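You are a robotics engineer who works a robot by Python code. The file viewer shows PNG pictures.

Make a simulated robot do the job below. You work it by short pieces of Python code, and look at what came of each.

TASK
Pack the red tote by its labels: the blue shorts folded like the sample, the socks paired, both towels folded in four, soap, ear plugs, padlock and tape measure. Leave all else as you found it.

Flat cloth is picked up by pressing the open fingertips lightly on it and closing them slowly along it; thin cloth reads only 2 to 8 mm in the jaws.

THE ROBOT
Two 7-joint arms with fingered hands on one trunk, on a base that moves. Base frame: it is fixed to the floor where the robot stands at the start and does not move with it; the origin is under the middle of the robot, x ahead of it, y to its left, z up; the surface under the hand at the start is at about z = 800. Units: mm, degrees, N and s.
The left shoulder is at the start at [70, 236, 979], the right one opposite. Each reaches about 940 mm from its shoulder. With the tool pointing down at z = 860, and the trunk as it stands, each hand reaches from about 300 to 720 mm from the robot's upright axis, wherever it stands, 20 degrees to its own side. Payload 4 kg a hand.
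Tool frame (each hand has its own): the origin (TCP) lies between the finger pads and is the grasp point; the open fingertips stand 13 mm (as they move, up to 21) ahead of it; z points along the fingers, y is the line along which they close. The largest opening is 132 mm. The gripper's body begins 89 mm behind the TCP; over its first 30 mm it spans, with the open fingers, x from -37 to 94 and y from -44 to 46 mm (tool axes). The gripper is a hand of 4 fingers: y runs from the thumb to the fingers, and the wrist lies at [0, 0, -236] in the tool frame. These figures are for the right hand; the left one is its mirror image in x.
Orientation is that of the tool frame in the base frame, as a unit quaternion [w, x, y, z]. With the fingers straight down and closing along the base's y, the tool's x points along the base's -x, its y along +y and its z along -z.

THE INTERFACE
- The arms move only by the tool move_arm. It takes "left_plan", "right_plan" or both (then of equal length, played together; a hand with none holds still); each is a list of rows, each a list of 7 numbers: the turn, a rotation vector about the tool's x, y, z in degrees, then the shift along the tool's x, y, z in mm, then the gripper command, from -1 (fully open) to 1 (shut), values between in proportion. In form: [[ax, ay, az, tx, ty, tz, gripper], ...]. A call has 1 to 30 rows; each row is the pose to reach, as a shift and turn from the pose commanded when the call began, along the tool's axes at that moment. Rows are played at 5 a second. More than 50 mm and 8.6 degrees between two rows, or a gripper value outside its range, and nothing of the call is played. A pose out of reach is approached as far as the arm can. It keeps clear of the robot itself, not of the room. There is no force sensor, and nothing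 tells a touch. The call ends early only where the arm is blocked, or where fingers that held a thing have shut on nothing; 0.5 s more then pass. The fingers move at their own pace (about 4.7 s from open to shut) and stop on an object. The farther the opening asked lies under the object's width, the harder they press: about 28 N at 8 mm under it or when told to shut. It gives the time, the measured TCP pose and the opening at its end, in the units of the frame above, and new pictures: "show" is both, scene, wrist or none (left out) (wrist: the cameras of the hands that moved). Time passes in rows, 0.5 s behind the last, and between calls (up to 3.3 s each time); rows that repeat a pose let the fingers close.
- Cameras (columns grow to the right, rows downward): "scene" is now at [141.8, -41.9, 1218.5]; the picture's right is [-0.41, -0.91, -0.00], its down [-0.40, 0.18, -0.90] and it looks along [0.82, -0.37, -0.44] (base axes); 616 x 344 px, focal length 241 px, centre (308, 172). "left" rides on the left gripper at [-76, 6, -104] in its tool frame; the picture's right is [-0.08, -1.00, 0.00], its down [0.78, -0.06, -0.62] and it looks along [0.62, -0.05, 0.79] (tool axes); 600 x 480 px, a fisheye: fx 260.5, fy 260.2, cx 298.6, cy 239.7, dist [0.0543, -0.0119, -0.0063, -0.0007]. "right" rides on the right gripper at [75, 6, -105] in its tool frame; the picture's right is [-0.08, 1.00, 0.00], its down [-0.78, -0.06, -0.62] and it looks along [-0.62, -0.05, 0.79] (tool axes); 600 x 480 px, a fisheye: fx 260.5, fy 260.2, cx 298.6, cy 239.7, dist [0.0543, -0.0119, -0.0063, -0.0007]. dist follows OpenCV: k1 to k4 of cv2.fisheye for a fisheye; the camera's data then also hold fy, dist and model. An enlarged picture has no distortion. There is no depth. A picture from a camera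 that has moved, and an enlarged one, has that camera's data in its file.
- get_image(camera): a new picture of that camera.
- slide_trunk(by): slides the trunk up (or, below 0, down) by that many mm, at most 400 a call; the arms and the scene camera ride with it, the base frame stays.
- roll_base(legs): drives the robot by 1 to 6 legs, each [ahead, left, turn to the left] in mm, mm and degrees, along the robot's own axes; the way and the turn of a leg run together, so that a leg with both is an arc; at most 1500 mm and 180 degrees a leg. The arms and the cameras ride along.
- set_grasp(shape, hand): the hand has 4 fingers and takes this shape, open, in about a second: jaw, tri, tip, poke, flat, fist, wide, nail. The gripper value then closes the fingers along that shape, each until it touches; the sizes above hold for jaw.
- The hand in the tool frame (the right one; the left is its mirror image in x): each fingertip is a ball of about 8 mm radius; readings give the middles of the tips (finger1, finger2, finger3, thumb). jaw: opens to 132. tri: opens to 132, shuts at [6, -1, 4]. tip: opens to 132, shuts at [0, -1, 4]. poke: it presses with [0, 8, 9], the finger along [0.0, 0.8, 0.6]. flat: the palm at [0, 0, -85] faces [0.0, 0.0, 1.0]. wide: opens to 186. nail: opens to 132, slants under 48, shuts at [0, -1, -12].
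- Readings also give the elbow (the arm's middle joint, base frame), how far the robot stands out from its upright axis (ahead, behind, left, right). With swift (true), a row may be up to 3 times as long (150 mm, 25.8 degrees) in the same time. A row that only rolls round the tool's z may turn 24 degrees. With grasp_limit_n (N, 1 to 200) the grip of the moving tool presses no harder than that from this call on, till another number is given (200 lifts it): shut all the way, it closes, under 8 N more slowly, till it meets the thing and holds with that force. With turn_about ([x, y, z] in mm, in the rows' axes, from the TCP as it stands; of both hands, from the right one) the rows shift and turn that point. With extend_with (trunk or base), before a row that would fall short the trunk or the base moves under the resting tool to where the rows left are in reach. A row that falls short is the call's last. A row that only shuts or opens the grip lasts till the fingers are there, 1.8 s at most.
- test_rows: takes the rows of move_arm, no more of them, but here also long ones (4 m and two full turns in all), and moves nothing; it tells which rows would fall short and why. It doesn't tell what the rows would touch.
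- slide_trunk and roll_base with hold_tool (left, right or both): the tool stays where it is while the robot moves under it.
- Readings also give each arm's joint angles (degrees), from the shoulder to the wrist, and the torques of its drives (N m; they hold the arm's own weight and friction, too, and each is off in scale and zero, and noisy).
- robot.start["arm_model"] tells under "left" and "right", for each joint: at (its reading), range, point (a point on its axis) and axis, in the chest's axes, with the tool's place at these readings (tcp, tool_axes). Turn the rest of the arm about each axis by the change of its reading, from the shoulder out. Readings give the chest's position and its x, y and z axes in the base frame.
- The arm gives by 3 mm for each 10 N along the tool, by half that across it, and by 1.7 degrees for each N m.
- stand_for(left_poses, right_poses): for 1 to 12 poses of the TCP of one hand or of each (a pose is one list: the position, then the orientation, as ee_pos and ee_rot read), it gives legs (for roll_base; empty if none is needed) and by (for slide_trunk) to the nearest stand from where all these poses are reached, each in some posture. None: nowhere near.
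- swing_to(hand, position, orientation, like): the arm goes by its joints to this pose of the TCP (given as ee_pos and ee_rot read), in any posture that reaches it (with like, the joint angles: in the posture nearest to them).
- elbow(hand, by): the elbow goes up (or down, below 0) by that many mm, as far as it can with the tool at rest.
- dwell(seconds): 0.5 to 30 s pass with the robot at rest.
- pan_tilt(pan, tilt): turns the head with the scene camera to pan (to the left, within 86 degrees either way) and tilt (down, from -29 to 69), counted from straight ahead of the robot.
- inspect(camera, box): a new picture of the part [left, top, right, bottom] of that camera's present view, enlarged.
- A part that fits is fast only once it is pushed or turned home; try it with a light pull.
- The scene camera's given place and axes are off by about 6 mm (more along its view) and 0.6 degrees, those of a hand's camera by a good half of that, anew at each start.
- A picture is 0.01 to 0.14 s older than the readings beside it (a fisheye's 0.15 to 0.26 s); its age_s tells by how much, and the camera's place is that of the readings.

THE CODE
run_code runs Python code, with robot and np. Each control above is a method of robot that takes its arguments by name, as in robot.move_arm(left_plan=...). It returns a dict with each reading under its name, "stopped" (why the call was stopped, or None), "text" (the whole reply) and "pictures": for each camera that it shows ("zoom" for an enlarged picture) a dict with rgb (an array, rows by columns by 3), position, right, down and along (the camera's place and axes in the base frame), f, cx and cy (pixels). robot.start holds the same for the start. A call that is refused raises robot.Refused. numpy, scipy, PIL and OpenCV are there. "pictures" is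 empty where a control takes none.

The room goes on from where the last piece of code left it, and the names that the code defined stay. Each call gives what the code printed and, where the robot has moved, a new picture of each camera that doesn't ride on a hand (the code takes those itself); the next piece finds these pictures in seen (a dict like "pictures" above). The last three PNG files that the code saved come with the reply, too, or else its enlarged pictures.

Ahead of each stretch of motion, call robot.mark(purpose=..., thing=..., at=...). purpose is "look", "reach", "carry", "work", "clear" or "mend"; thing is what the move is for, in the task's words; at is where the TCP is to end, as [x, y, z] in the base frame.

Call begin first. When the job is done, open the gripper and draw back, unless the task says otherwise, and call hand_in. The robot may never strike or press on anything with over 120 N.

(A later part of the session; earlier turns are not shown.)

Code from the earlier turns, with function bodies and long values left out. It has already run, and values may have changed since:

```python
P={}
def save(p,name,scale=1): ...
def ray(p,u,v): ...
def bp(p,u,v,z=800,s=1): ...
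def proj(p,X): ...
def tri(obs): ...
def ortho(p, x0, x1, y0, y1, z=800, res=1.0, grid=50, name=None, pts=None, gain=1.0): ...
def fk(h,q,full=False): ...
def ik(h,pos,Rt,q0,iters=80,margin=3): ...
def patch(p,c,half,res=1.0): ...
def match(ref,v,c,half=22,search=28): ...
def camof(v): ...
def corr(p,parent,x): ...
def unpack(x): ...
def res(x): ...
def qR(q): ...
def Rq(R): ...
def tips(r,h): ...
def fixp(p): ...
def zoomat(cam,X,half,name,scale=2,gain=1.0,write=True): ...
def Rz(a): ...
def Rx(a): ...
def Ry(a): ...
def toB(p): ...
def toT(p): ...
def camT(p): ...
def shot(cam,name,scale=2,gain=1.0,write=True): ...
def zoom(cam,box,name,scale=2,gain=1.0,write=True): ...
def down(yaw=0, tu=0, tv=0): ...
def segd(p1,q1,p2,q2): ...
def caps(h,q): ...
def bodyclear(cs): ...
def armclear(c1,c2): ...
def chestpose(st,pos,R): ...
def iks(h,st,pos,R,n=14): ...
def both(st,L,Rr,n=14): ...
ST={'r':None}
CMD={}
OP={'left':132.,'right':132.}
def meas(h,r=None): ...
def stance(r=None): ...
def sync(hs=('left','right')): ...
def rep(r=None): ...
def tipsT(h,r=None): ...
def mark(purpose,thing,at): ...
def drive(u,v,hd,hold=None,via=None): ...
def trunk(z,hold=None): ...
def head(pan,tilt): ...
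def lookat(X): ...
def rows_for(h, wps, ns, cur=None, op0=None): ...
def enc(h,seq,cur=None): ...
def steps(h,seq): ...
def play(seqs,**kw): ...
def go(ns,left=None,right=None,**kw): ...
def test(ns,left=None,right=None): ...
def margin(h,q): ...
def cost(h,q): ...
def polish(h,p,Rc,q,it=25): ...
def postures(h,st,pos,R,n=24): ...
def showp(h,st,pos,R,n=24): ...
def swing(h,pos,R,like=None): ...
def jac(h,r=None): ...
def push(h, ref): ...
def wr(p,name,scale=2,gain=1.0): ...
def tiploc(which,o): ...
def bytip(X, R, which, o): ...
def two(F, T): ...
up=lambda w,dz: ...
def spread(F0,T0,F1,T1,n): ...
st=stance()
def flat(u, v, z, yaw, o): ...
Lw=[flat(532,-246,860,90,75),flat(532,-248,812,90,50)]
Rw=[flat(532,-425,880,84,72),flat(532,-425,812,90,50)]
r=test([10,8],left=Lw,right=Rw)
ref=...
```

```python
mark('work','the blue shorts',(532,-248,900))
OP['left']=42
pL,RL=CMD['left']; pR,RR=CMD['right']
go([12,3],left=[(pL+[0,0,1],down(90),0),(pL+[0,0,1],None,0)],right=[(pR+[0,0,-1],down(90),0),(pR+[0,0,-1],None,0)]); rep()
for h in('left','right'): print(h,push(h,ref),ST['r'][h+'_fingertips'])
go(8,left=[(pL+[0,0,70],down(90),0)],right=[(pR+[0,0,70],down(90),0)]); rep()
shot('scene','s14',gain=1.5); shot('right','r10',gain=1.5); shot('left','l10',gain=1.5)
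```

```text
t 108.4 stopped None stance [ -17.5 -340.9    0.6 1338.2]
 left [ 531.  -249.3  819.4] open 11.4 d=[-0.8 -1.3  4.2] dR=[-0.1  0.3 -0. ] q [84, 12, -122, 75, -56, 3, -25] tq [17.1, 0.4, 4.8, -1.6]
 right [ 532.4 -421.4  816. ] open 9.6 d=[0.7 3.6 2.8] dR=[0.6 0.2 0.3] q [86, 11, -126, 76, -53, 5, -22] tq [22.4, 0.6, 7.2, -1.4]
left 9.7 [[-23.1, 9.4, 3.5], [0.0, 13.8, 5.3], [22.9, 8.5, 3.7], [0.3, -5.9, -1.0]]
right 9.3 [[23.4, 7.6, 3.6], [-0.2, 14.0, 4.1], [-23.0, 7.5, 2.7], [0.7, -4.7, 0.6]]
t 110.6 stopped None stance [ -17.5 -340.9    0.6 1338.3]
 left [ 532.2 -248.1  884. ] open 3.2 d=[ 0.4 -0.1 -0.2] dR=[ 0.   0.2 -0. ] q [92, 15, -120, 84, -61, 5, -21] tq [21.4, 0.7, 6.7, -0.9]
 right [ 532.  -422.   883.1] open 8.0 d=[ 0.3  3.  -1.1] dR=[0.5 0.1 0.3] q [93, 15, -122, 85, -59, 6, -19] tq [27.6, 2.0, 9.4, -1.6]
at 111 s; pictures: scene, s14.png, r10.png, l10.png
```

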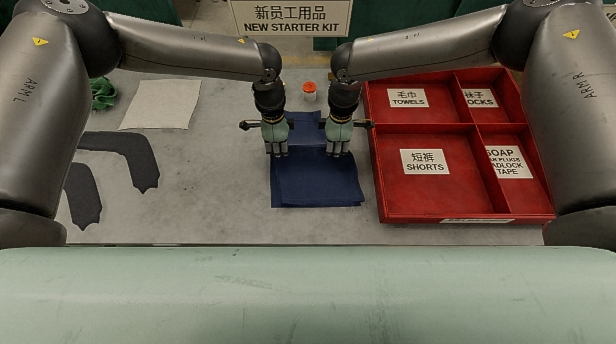

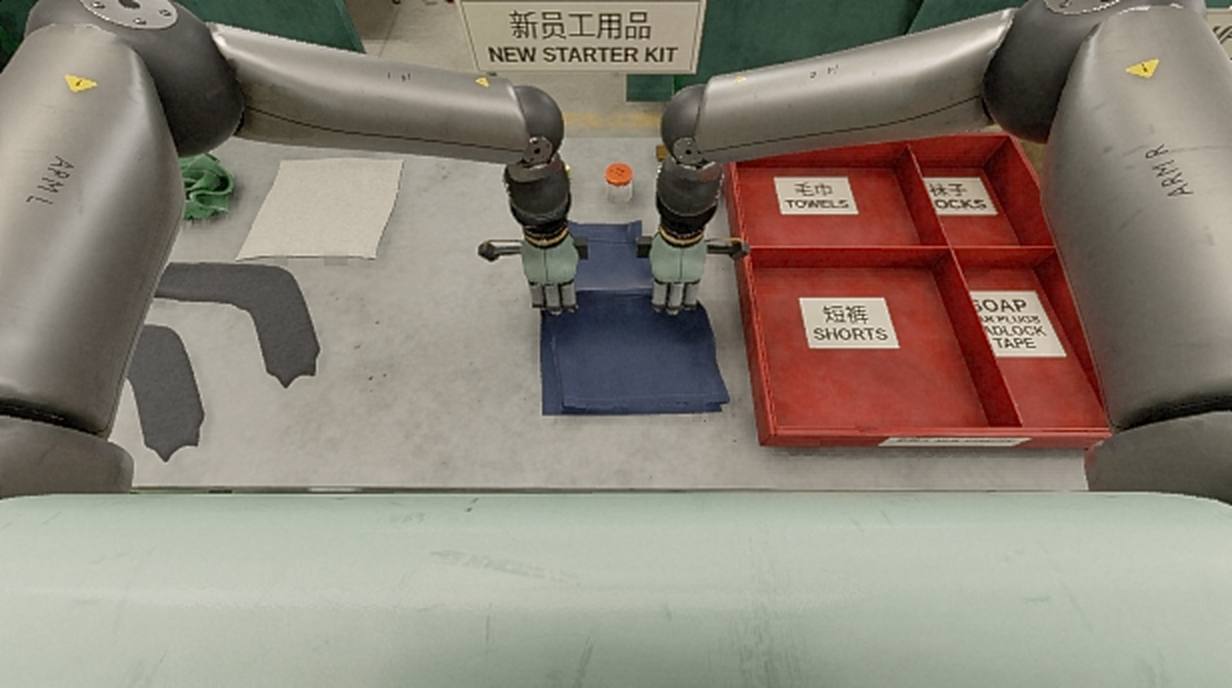

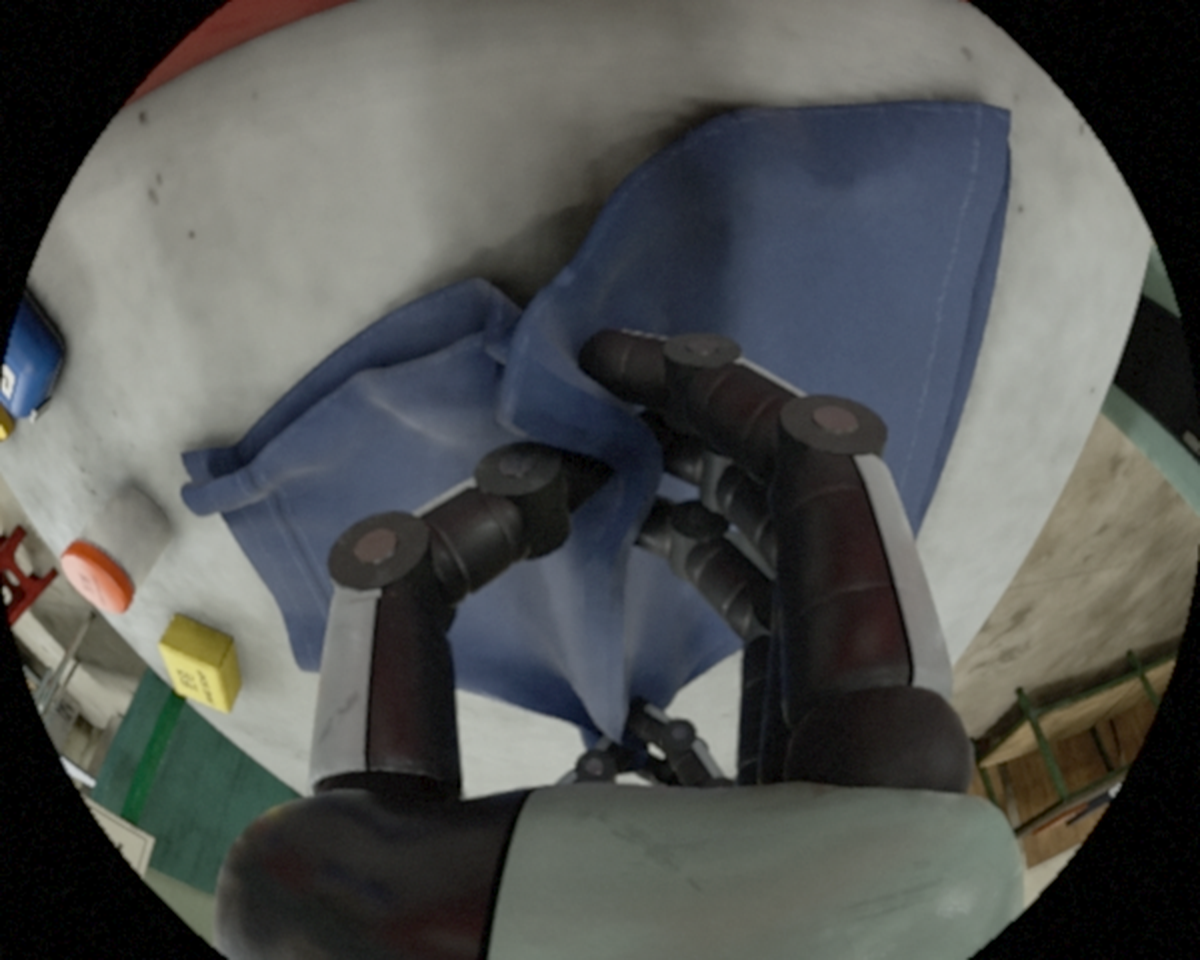

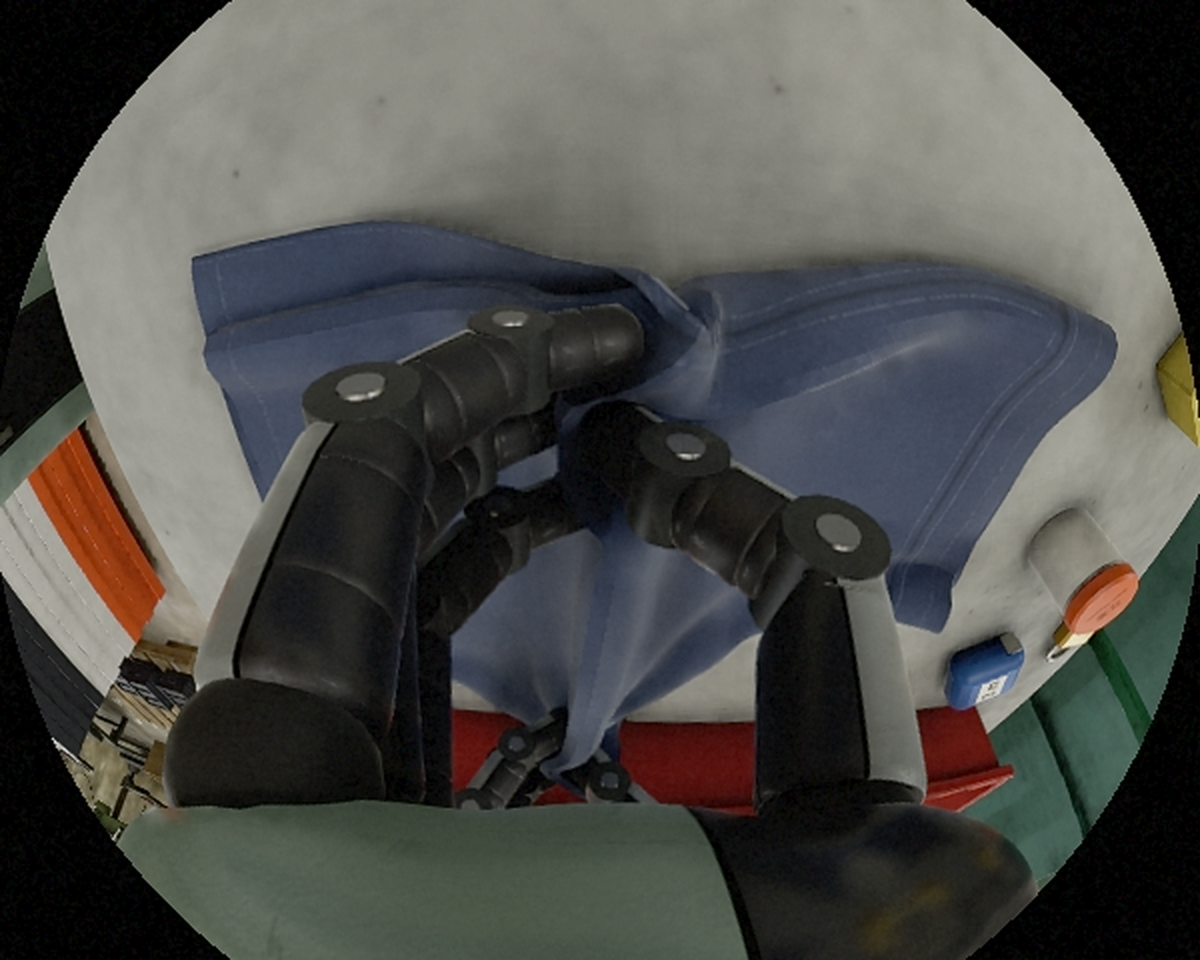

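```python
mark('carry','the blue shorts',(395,-629,825))
Lw=[((540,-247,1000),down(90)),((575,-247,1165),down(90))]; Rw=[((540,-425,1000),down(90)),((575,-425,1165),down(90))]
r=test([9,11],left=Lw,right=Rw)
if 'short' not in r['text']:
    go([9,11],left=Lw,right=Rw); rep()
    shot('scene','s15',gain=1.6); shot('right','r10',gain=1.5); shot('left','l10',gain=1.5)
```

```text
left max step [16.6  0. ]
right max step [16.6  0. ]
every row is in reach
left fingertips at the last pose, as now bent (base frame): [[590.0, -178.0, 1163.0], [578.0, -202.0, 1159.0], [588.0, -225.0, 1162.0], [596.0, -201.0, 1165.0]]
right fingertips at the last pose, as now bent (base frame): [[604.0, -400.0, 1162.0], [592.0, -378.0, 1159.0], [598.0, -355.0, 1161.0], [611.0, -377.0, 1165.0]]
t 115.1 stopped None stance [ -17.5 -340.9    0.6 1338.5]
 left [ 575.  -247.3 1165. ] open 2.2 d=[-0.  -0.3 -0. ] dR=[-0.1  0.3 -0. ] q [124, 12, -122, 81, -72, 37, -25] tq [21.4, 2.8, 5.4, -5.2]
 right [ 576.2 -422.7 1164.4] open 8.0 d=[ 1.2  2.3 -0.6] dR=[0.2 0.2 0.3] q [124, 12, -122, 82, -72, 36, -24] tq [26.6, 2.5, 7.6, -4.7]
at 116 s; pictures: scene, s15.png, r10.png, l10.png
```

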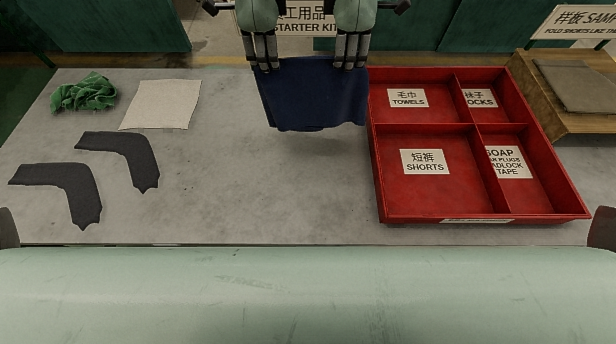

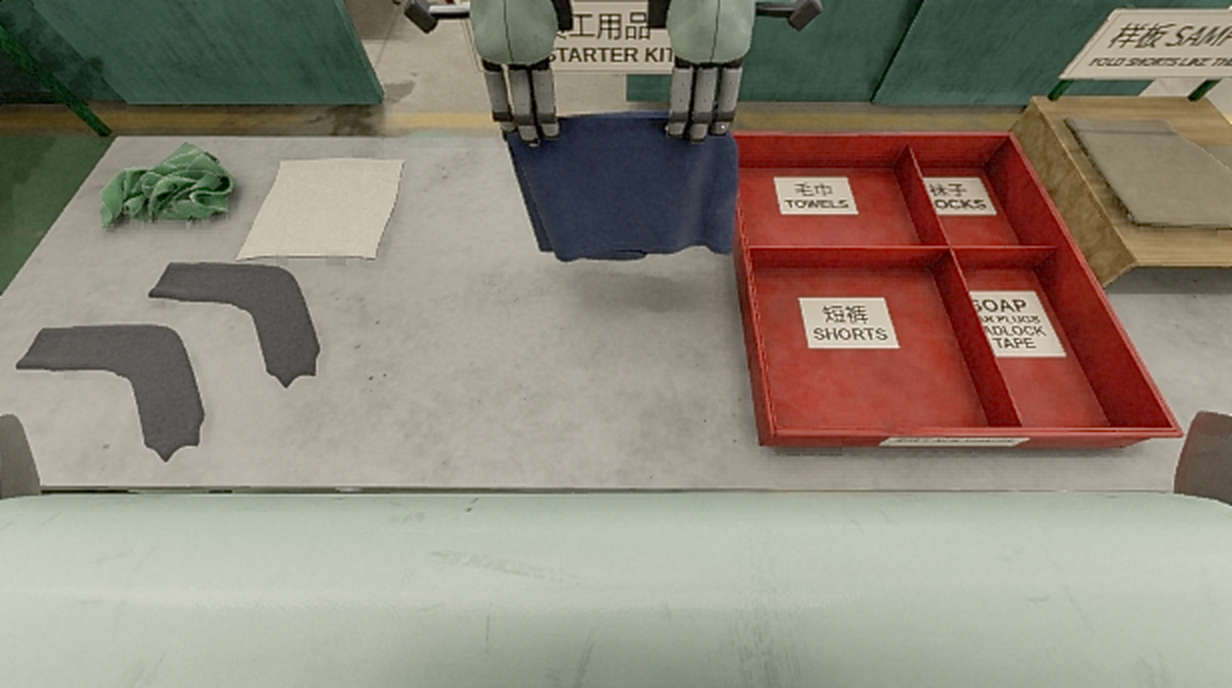

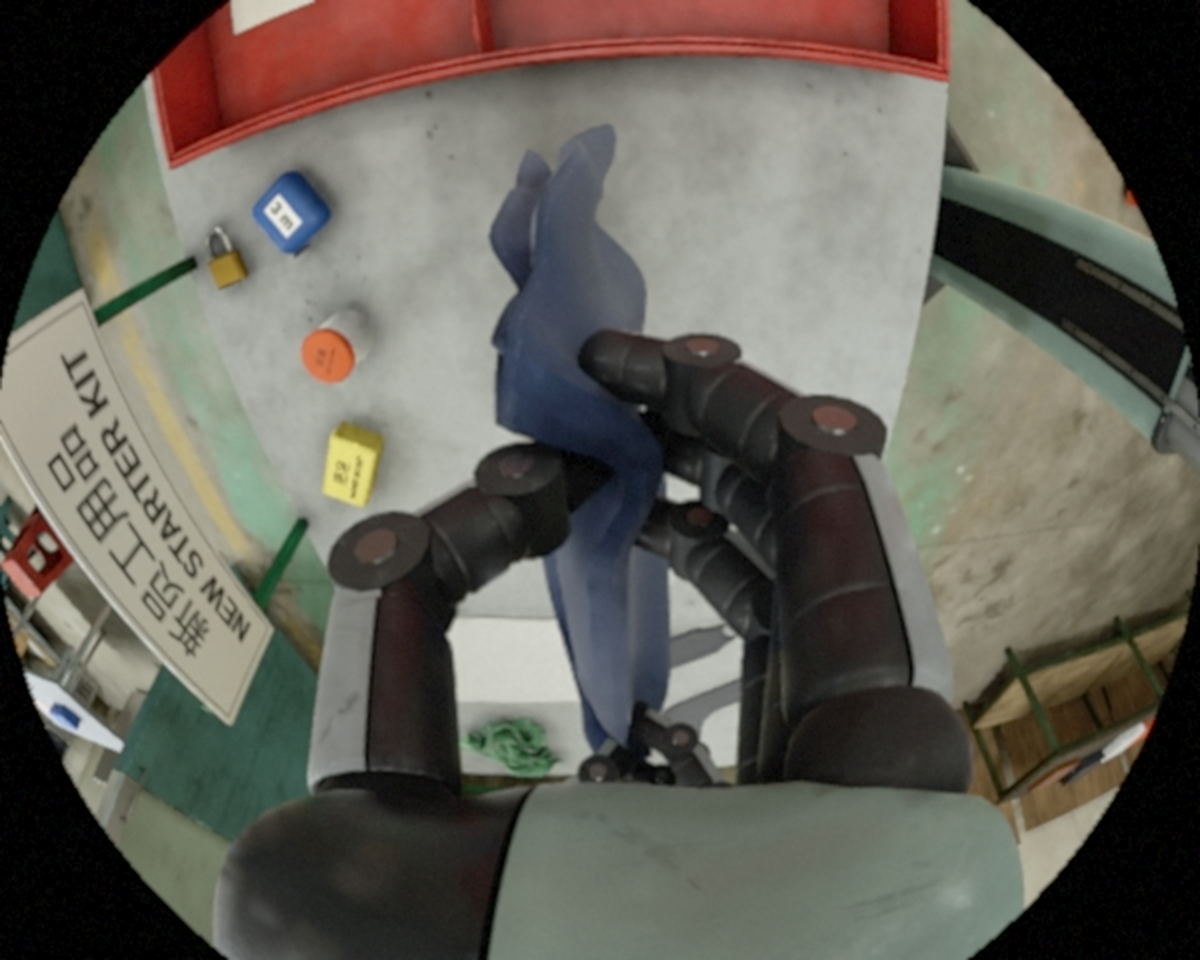

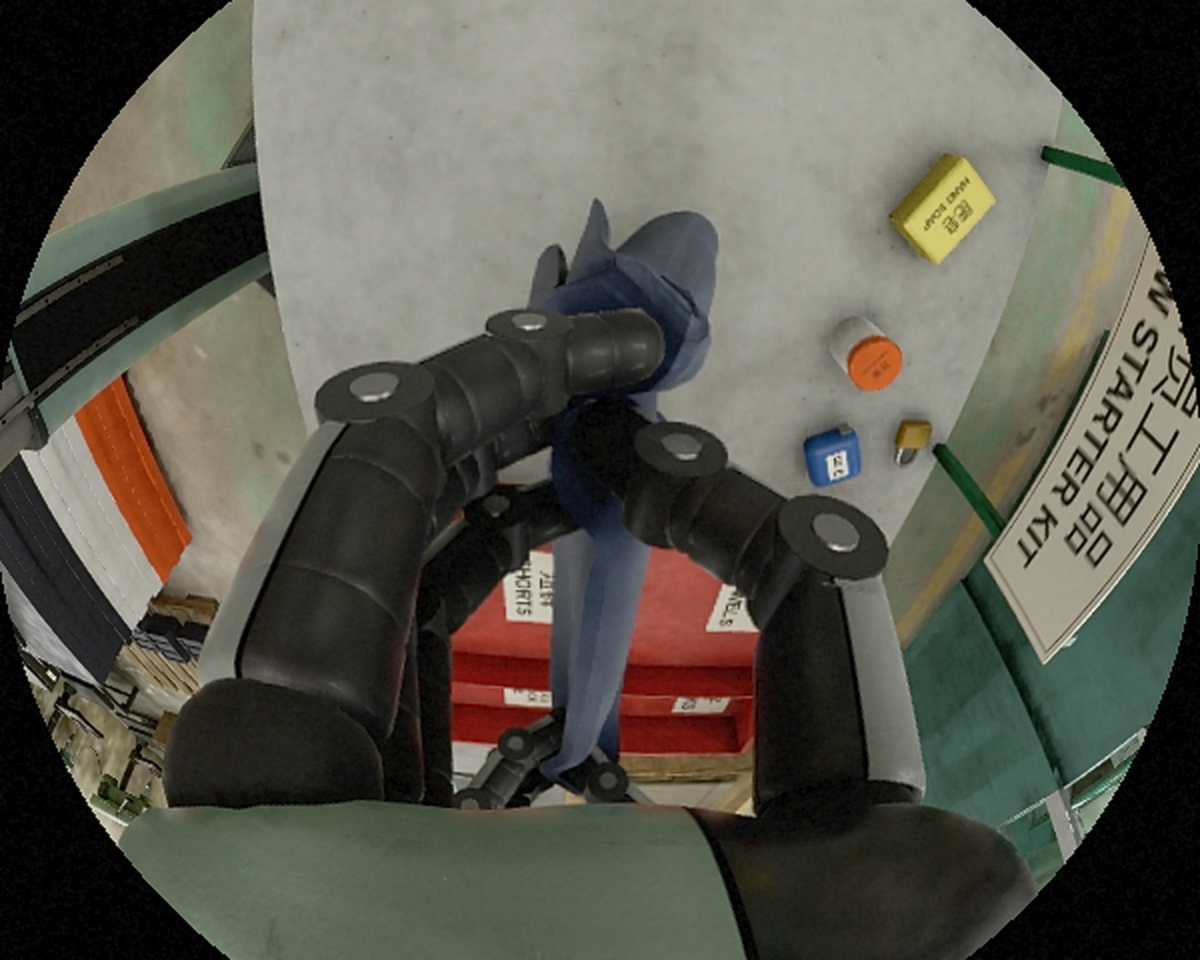

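```python
drive(-17,-722,0); rep()
shot('scene','s16',gain=1.6)
ortho('s16',280,950,-1150,-520,z=805,res=0.7,name='oa',gain=1.8)
def bpu(p,u,v,U,s=2):
    o,d=ray(P[p],(u+.5)/s-.5,(v+.5)/s-.5); return o+d*(U-o[0])/d[0]
print(bpu('s15',540,250,570),bpu('s15',728,254,570),bpu('s15',505,132,575),bpu('s15',738,140,575))
```

```text
t 122.0 stopped None stance [ -16.  -722.2   -0.3 1338.5]
 left [ 575.9 -636.4 1164.8] open 2.2 d=[-1.9  1.3 -0.2] dR=[ 0.   0.3 -0. ] q [124, 12, -122, 81, -72, 37, -25] tq [21.7, 2.1, 5.6, -4.8]
 right [ 574.3 -811.7 1163.7] open 8.0 d=[-0.8  3.9 -1.3] dR=[0.3 0.2 0.3] q [124, 12, -122, 82, -72, 36, -24] tq [26.8, 3.2, 8.0, -4.1]
[ 570.  -224.9  948. ] [ 570.  -510.5  940. ] [ 575.  -213.2 1152.1] [ 575.  -481.8 1141.9]
at 122 s; pictures: scene, s16.png, oa.png
```

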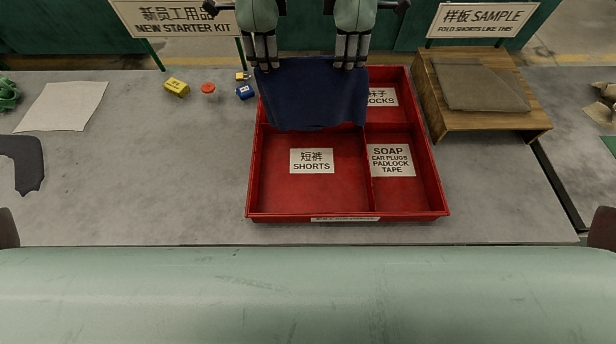

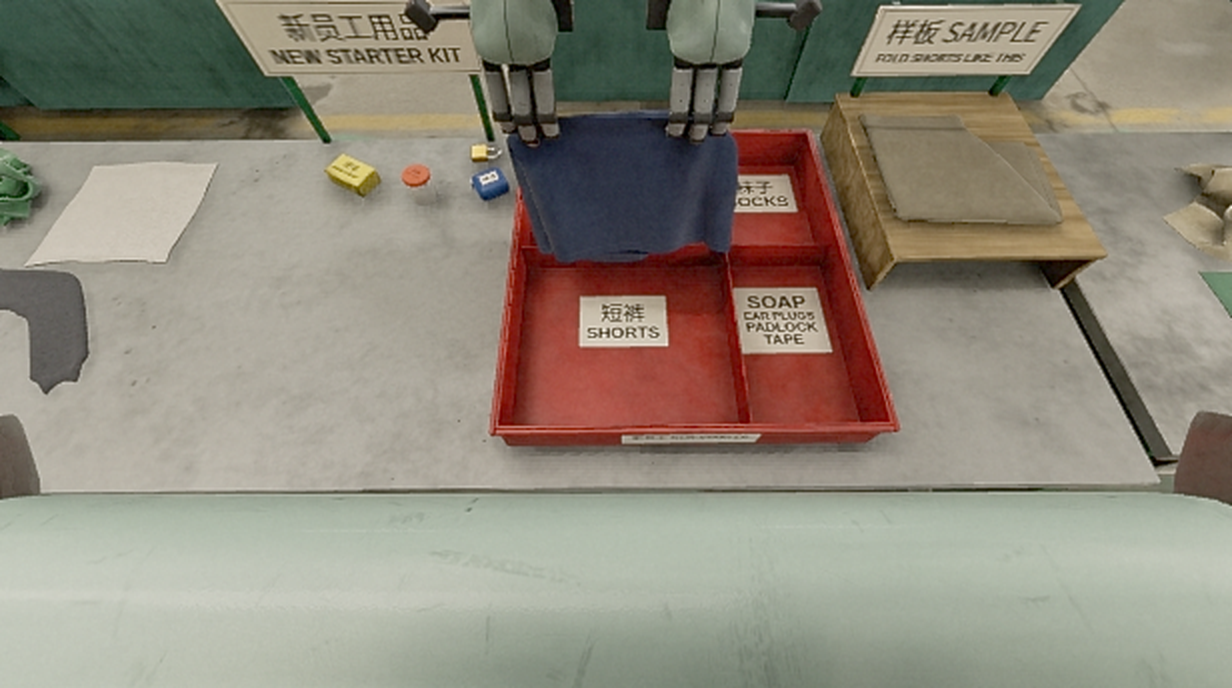

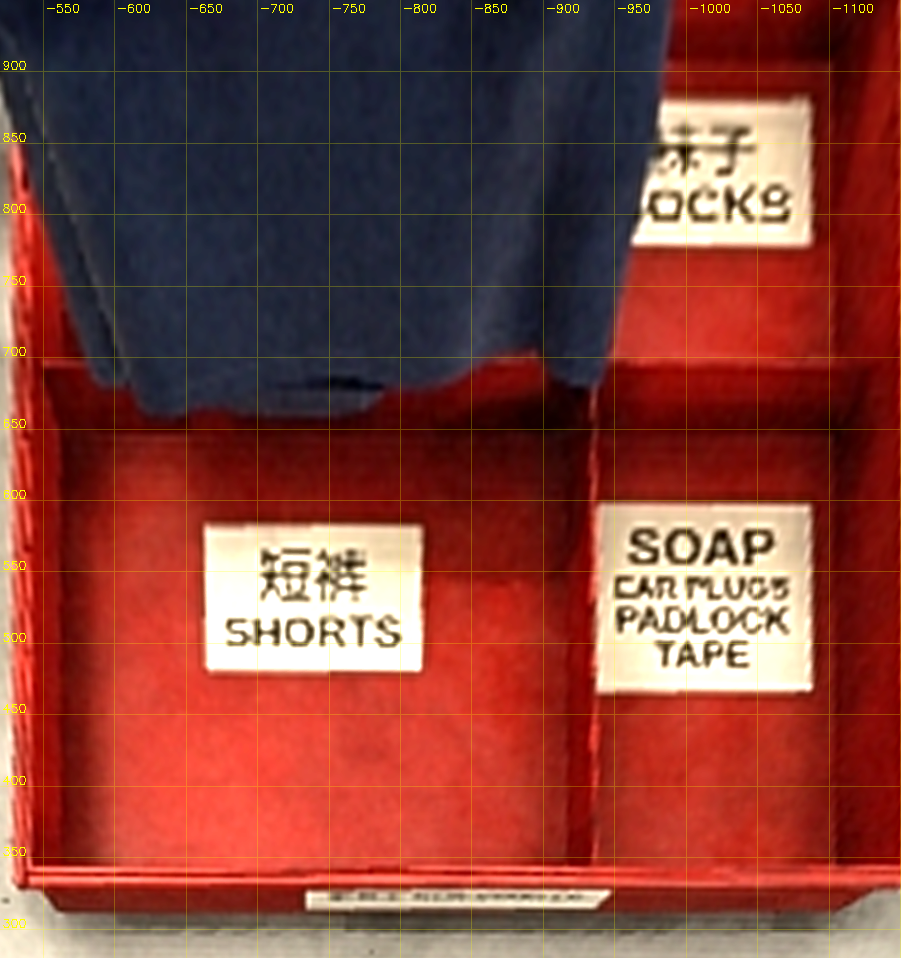

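```python
path=[(606,1110),(608,1064),(578,1038),(528,988),(462,912),(412,852),(398,830)]; ns=[4,3,3,5,7,6,4]
Lw=[((u,-630,z),down(90)) for u,z in path]; Rw=[((u,-807,z),down(90)) for u,z in path]
r=test(ns,left=Lw,right=Rw)
if 'short' not in r['text']:
    sl=rows_for('left',Lw,ns); sr=rows_for('right',Rw,ns)
    play({'left':sl[:15],'right':sr[:15]}); rep()
    shot('scene','s17',gain=1.6); shot('right','r10',gain=1.8); shot('left','l10',gain=1.8)
```

```text
left max step [16.8  0.3]
right max step [17.5  0.3]
every row is in reach
left fingertips at the last pose, as now bent (base frame): [[444.0, -573.0, 830.0], [426.0, -597.0, 823.0], [438.0, -619.0, 826.0], [444.0, -596.0, 830.0]]
right fingertips at the last pose, as now bent (base frame): [[454.0, -792.0, 827.0], [442.0, -770.0, 824.0], [448.0, -746.0, 826.0], [461.0, -768.0, 830.0]]
t 127.8 stopped None stance [ -16.  -722.1   -0.3 1339.1]
 left [ 525.1 -628.2  987.8] open 2.2 d=[-2.9  1.8 -0.2] dR=[-0.1  0.4  0.1] q [108, 17, -124, 95, -61, 15, -13] tq [21.4, 0.1, 6.7, -3.1]
 right [ 526.  -801.7  987.3] open 8.0 d=[-2.   5.3 -0.7] dR=[0.1 0.1 0.3] q [108, 15, -123, 94, -60, 15, -13] tq [25.9, 2.4, 8.7, -2.6]
at 129 s; pictures: scene, s17.png, r10.png, l10.png
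```

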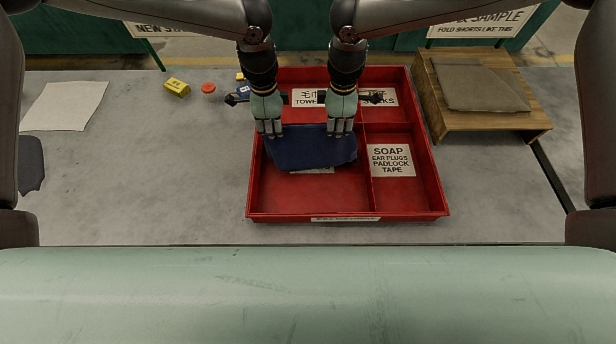

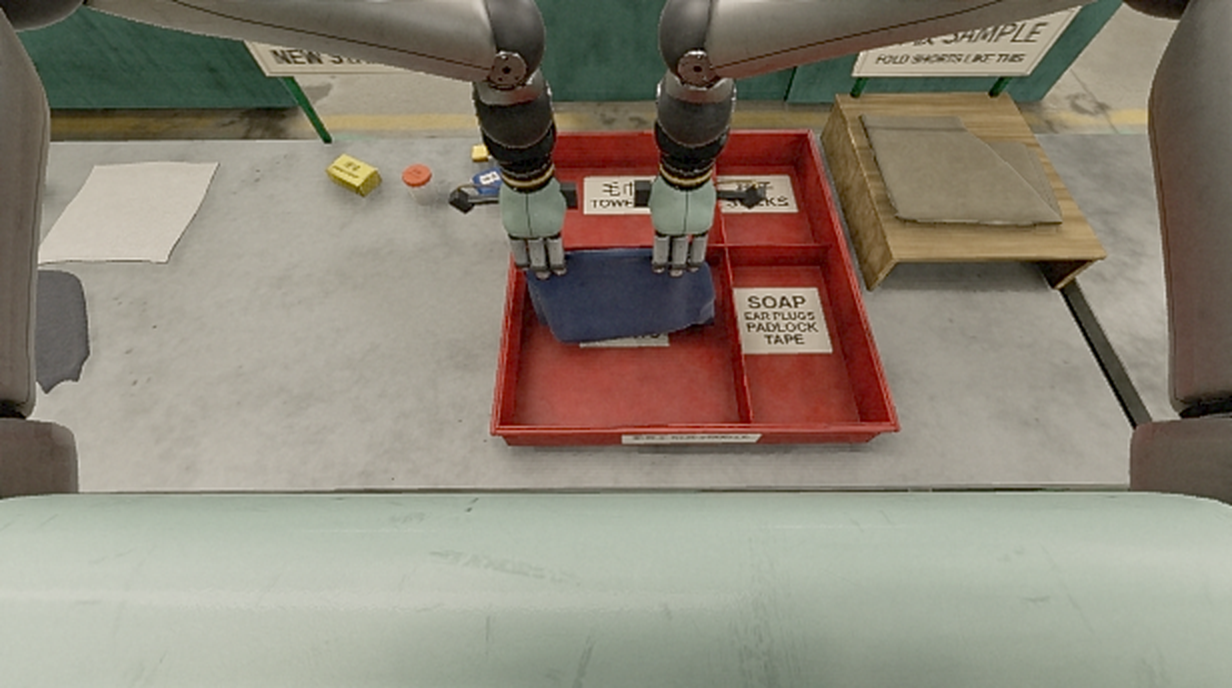

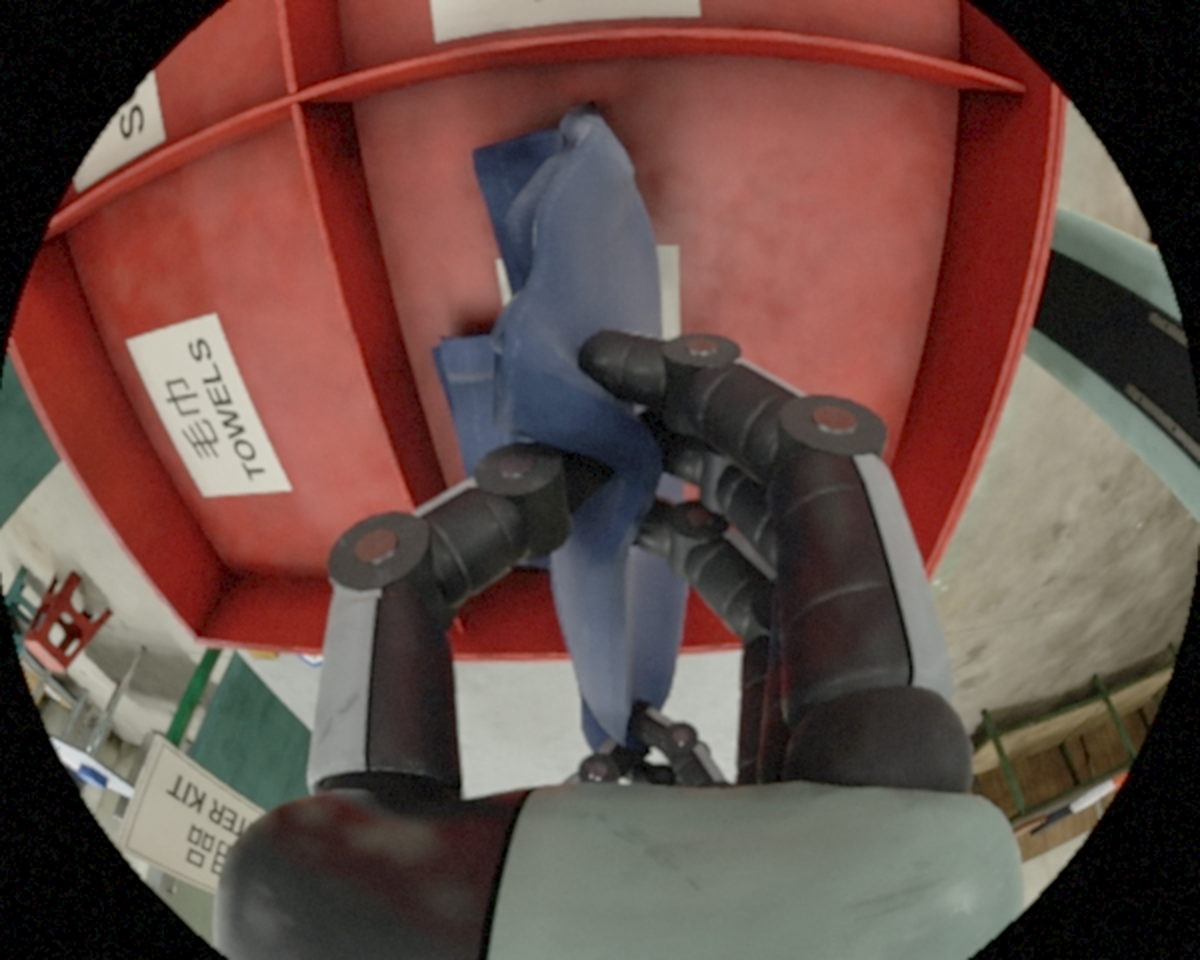

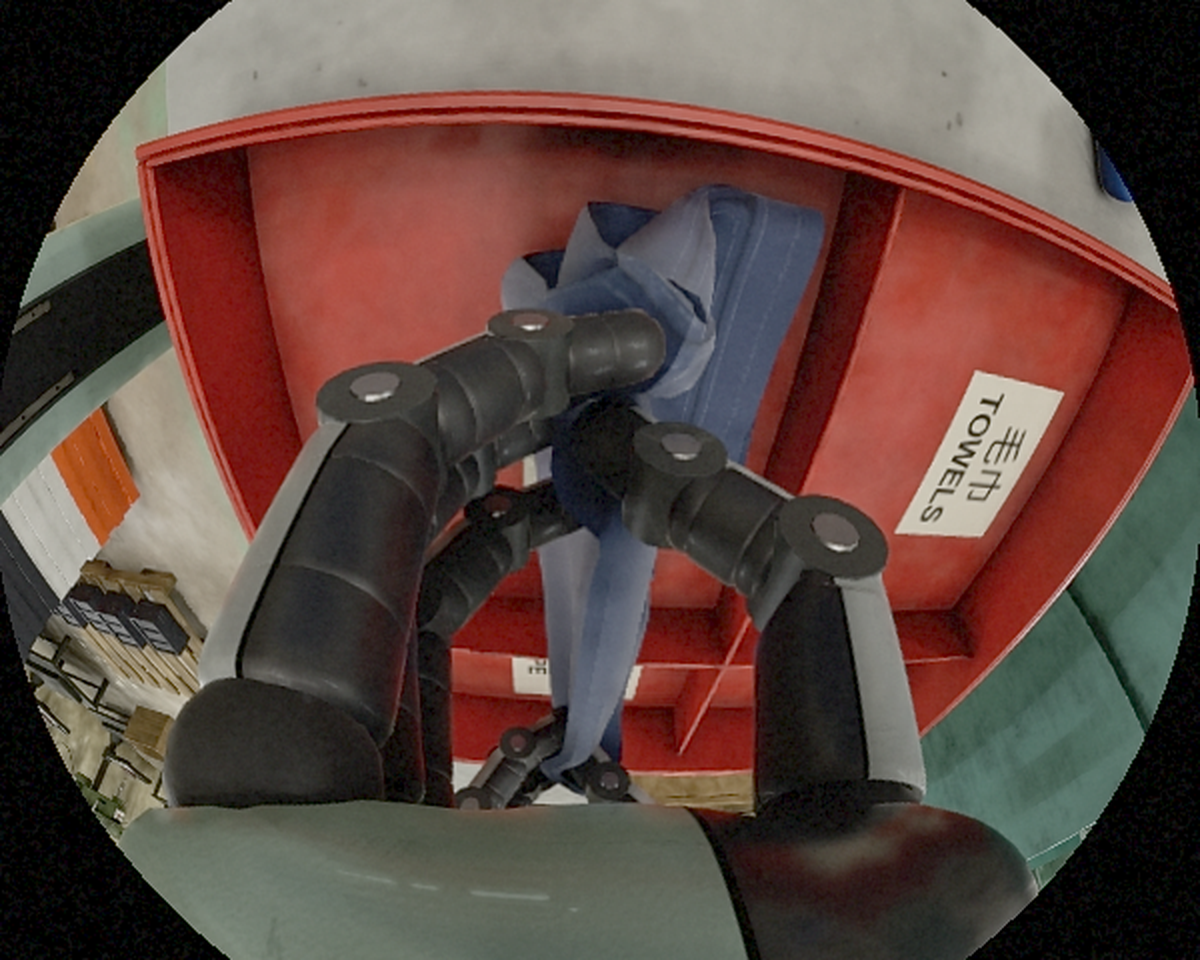

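```python
play({'left':sl[15:],'right':sr[15:]}); rep()
shot('scene','s17',gain=1.6); shot('right','r10',gain=1.8); shot('left','l10',gain=1.8)
```

```text
t 135.9 stopped None stance [ -16.  -722.1   -0.3 1338.5]
 left [ 394.  -628.5  833. ] open 2.2 d=[-4.   1.5  3. ] dR=[-0.2  0.2  0.1] q [87, 20, -124, 107, -57, -12, -6] tq [14.4, -0.3, 4.6, 0.4]
 right [ 394.9 -800.9  832. ] open 8.0 d=[-3.1  6.1  2. ] dR=[0.5 0.1 0.4] q [87, 18, -124, 106, -57, -12, -6] tq [19.8, 2.7, 5.8, -0.5]
at 136 s; pictures: scene, s17.png, r10.png, l10.png
```

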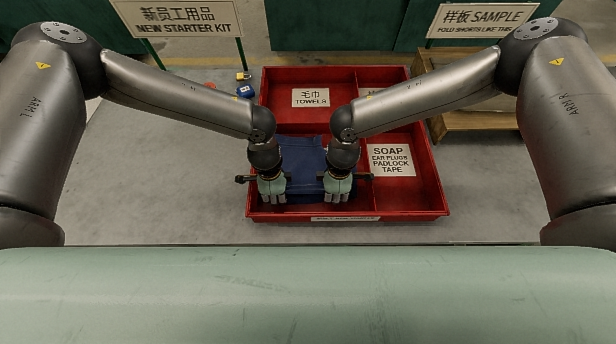

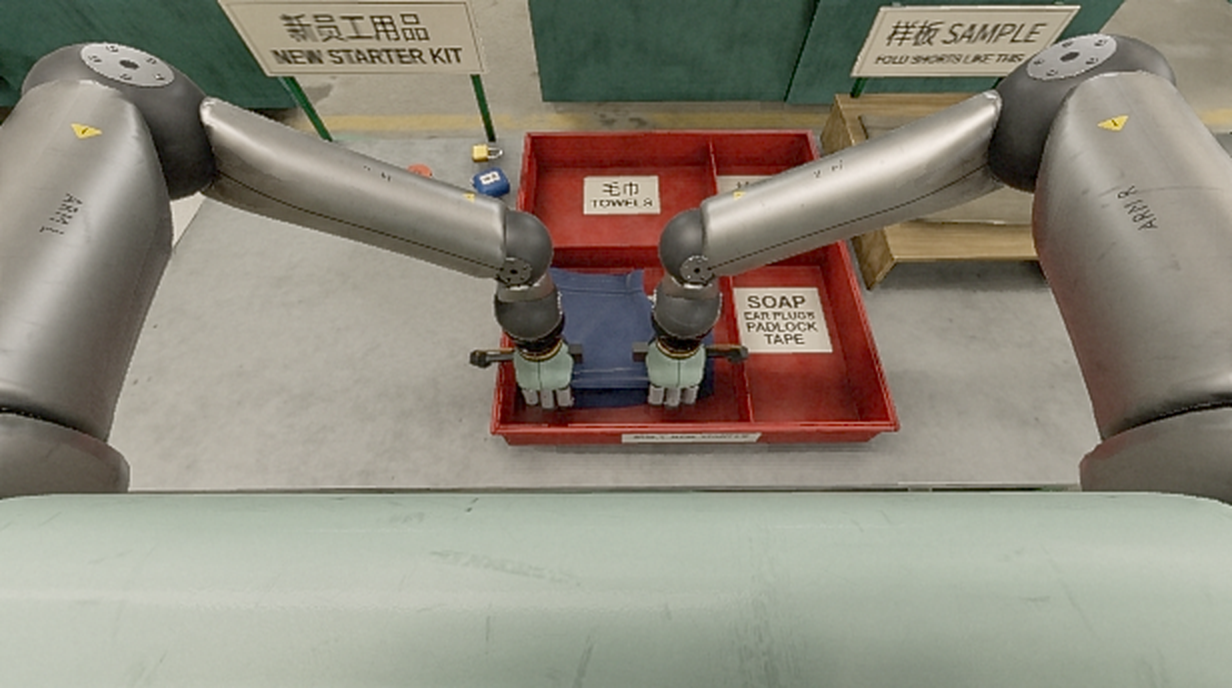

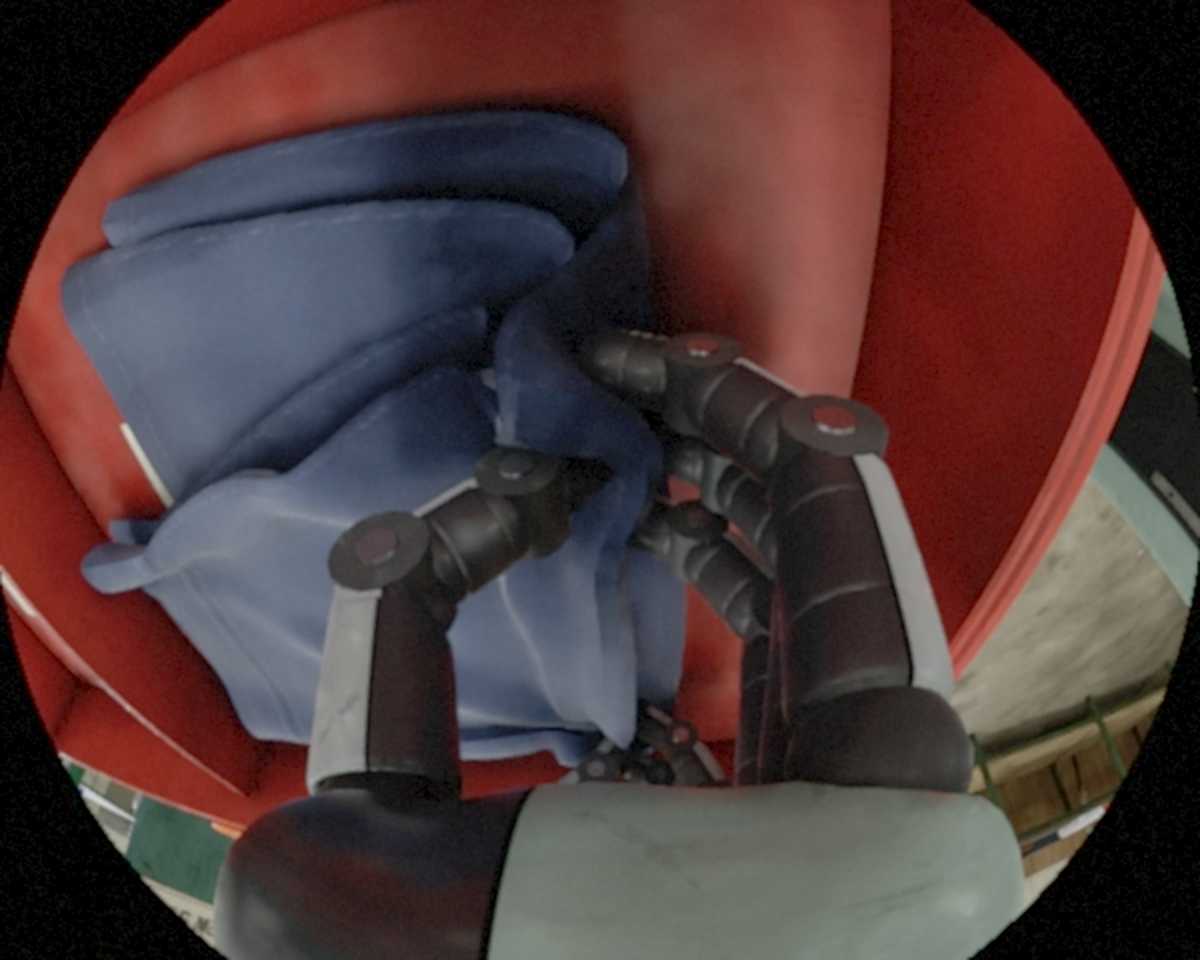

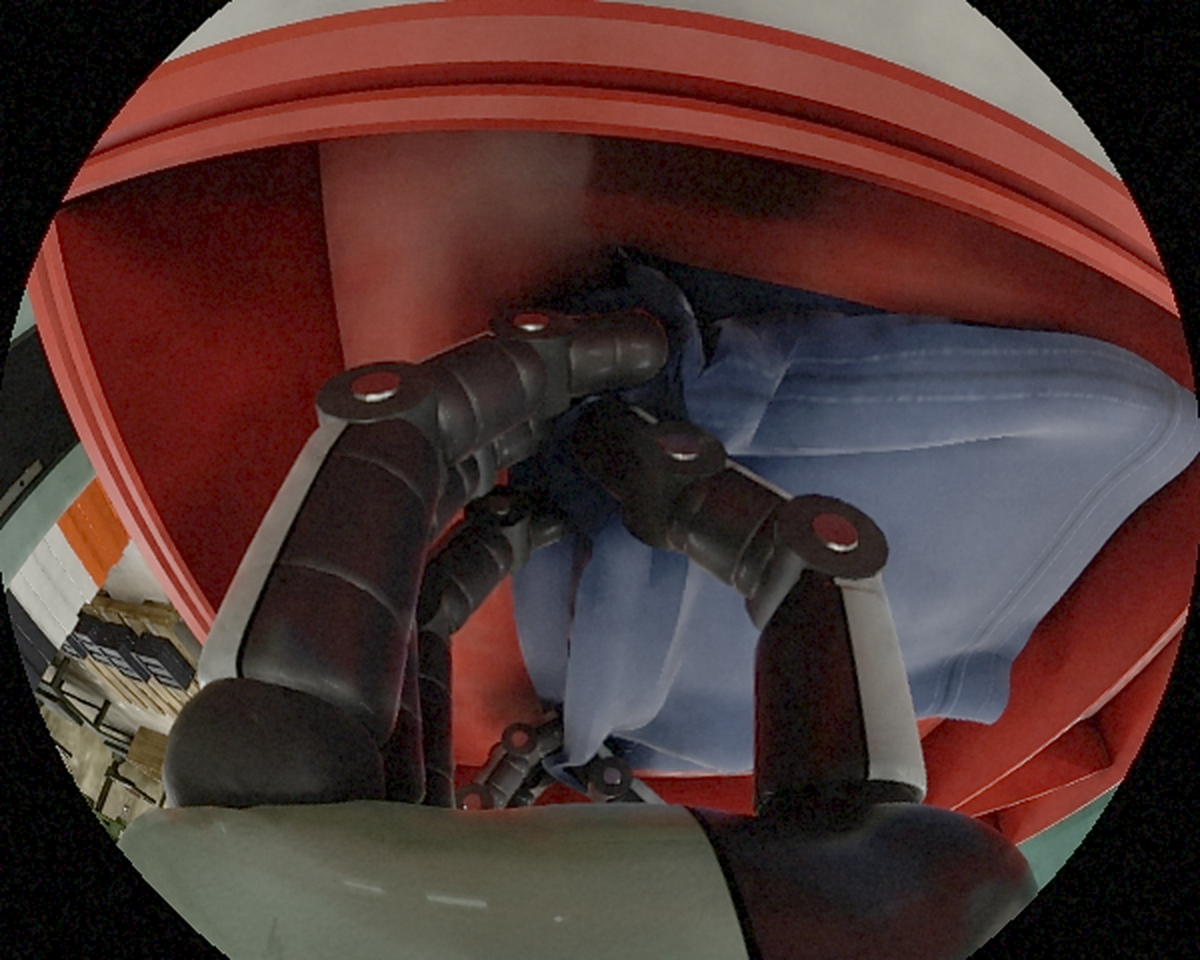

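```python
mark('clear','the blue shorts',(400,-560,1000))
OP['left']=2; OP['right']=8
go([6,5,8],left=[((401,-630,836),down(90),32),((399,-630,880),down(90),36),((440,-560,1010),down(90),50)],
   right=[((400,-807,836),down(90),32),((398,-807,880),down(90),36),((440,-900,1010),down(90),50)]); rep()
zoomat('scene',(490,-740,810),260,'za',gain=1.9)
ortho('za',290,680,-950,-530,z=815,res=0.5,name='oa',gain=1.8)
shot('right','r11',gain=1.8)
```

```text
t 141.3 stopped None stance [ -16.  -722.1   -0.3 1339.1]
 left [ 436.  -558.2 1010.2] open 49.4 d=[-4.   1.8  0.2] dR=[-0.1  0.4  0.1] q [108, 36, -116, 118, -69, 6, -9] tq [16.6, -1.7, 8.0, -1.2]
 right [ 438.2 -896.  1008.8] open 49.2 d=[-1.8  4.  -1.2] dR=[0.4 0.1 0.4] q [109, 37, -117, 118, -69, 6, -12] tq [21.6, -0.7, 10.5, -1.7]
at 141 s; pictures: scene, za.png, oa.png, r11.png
```

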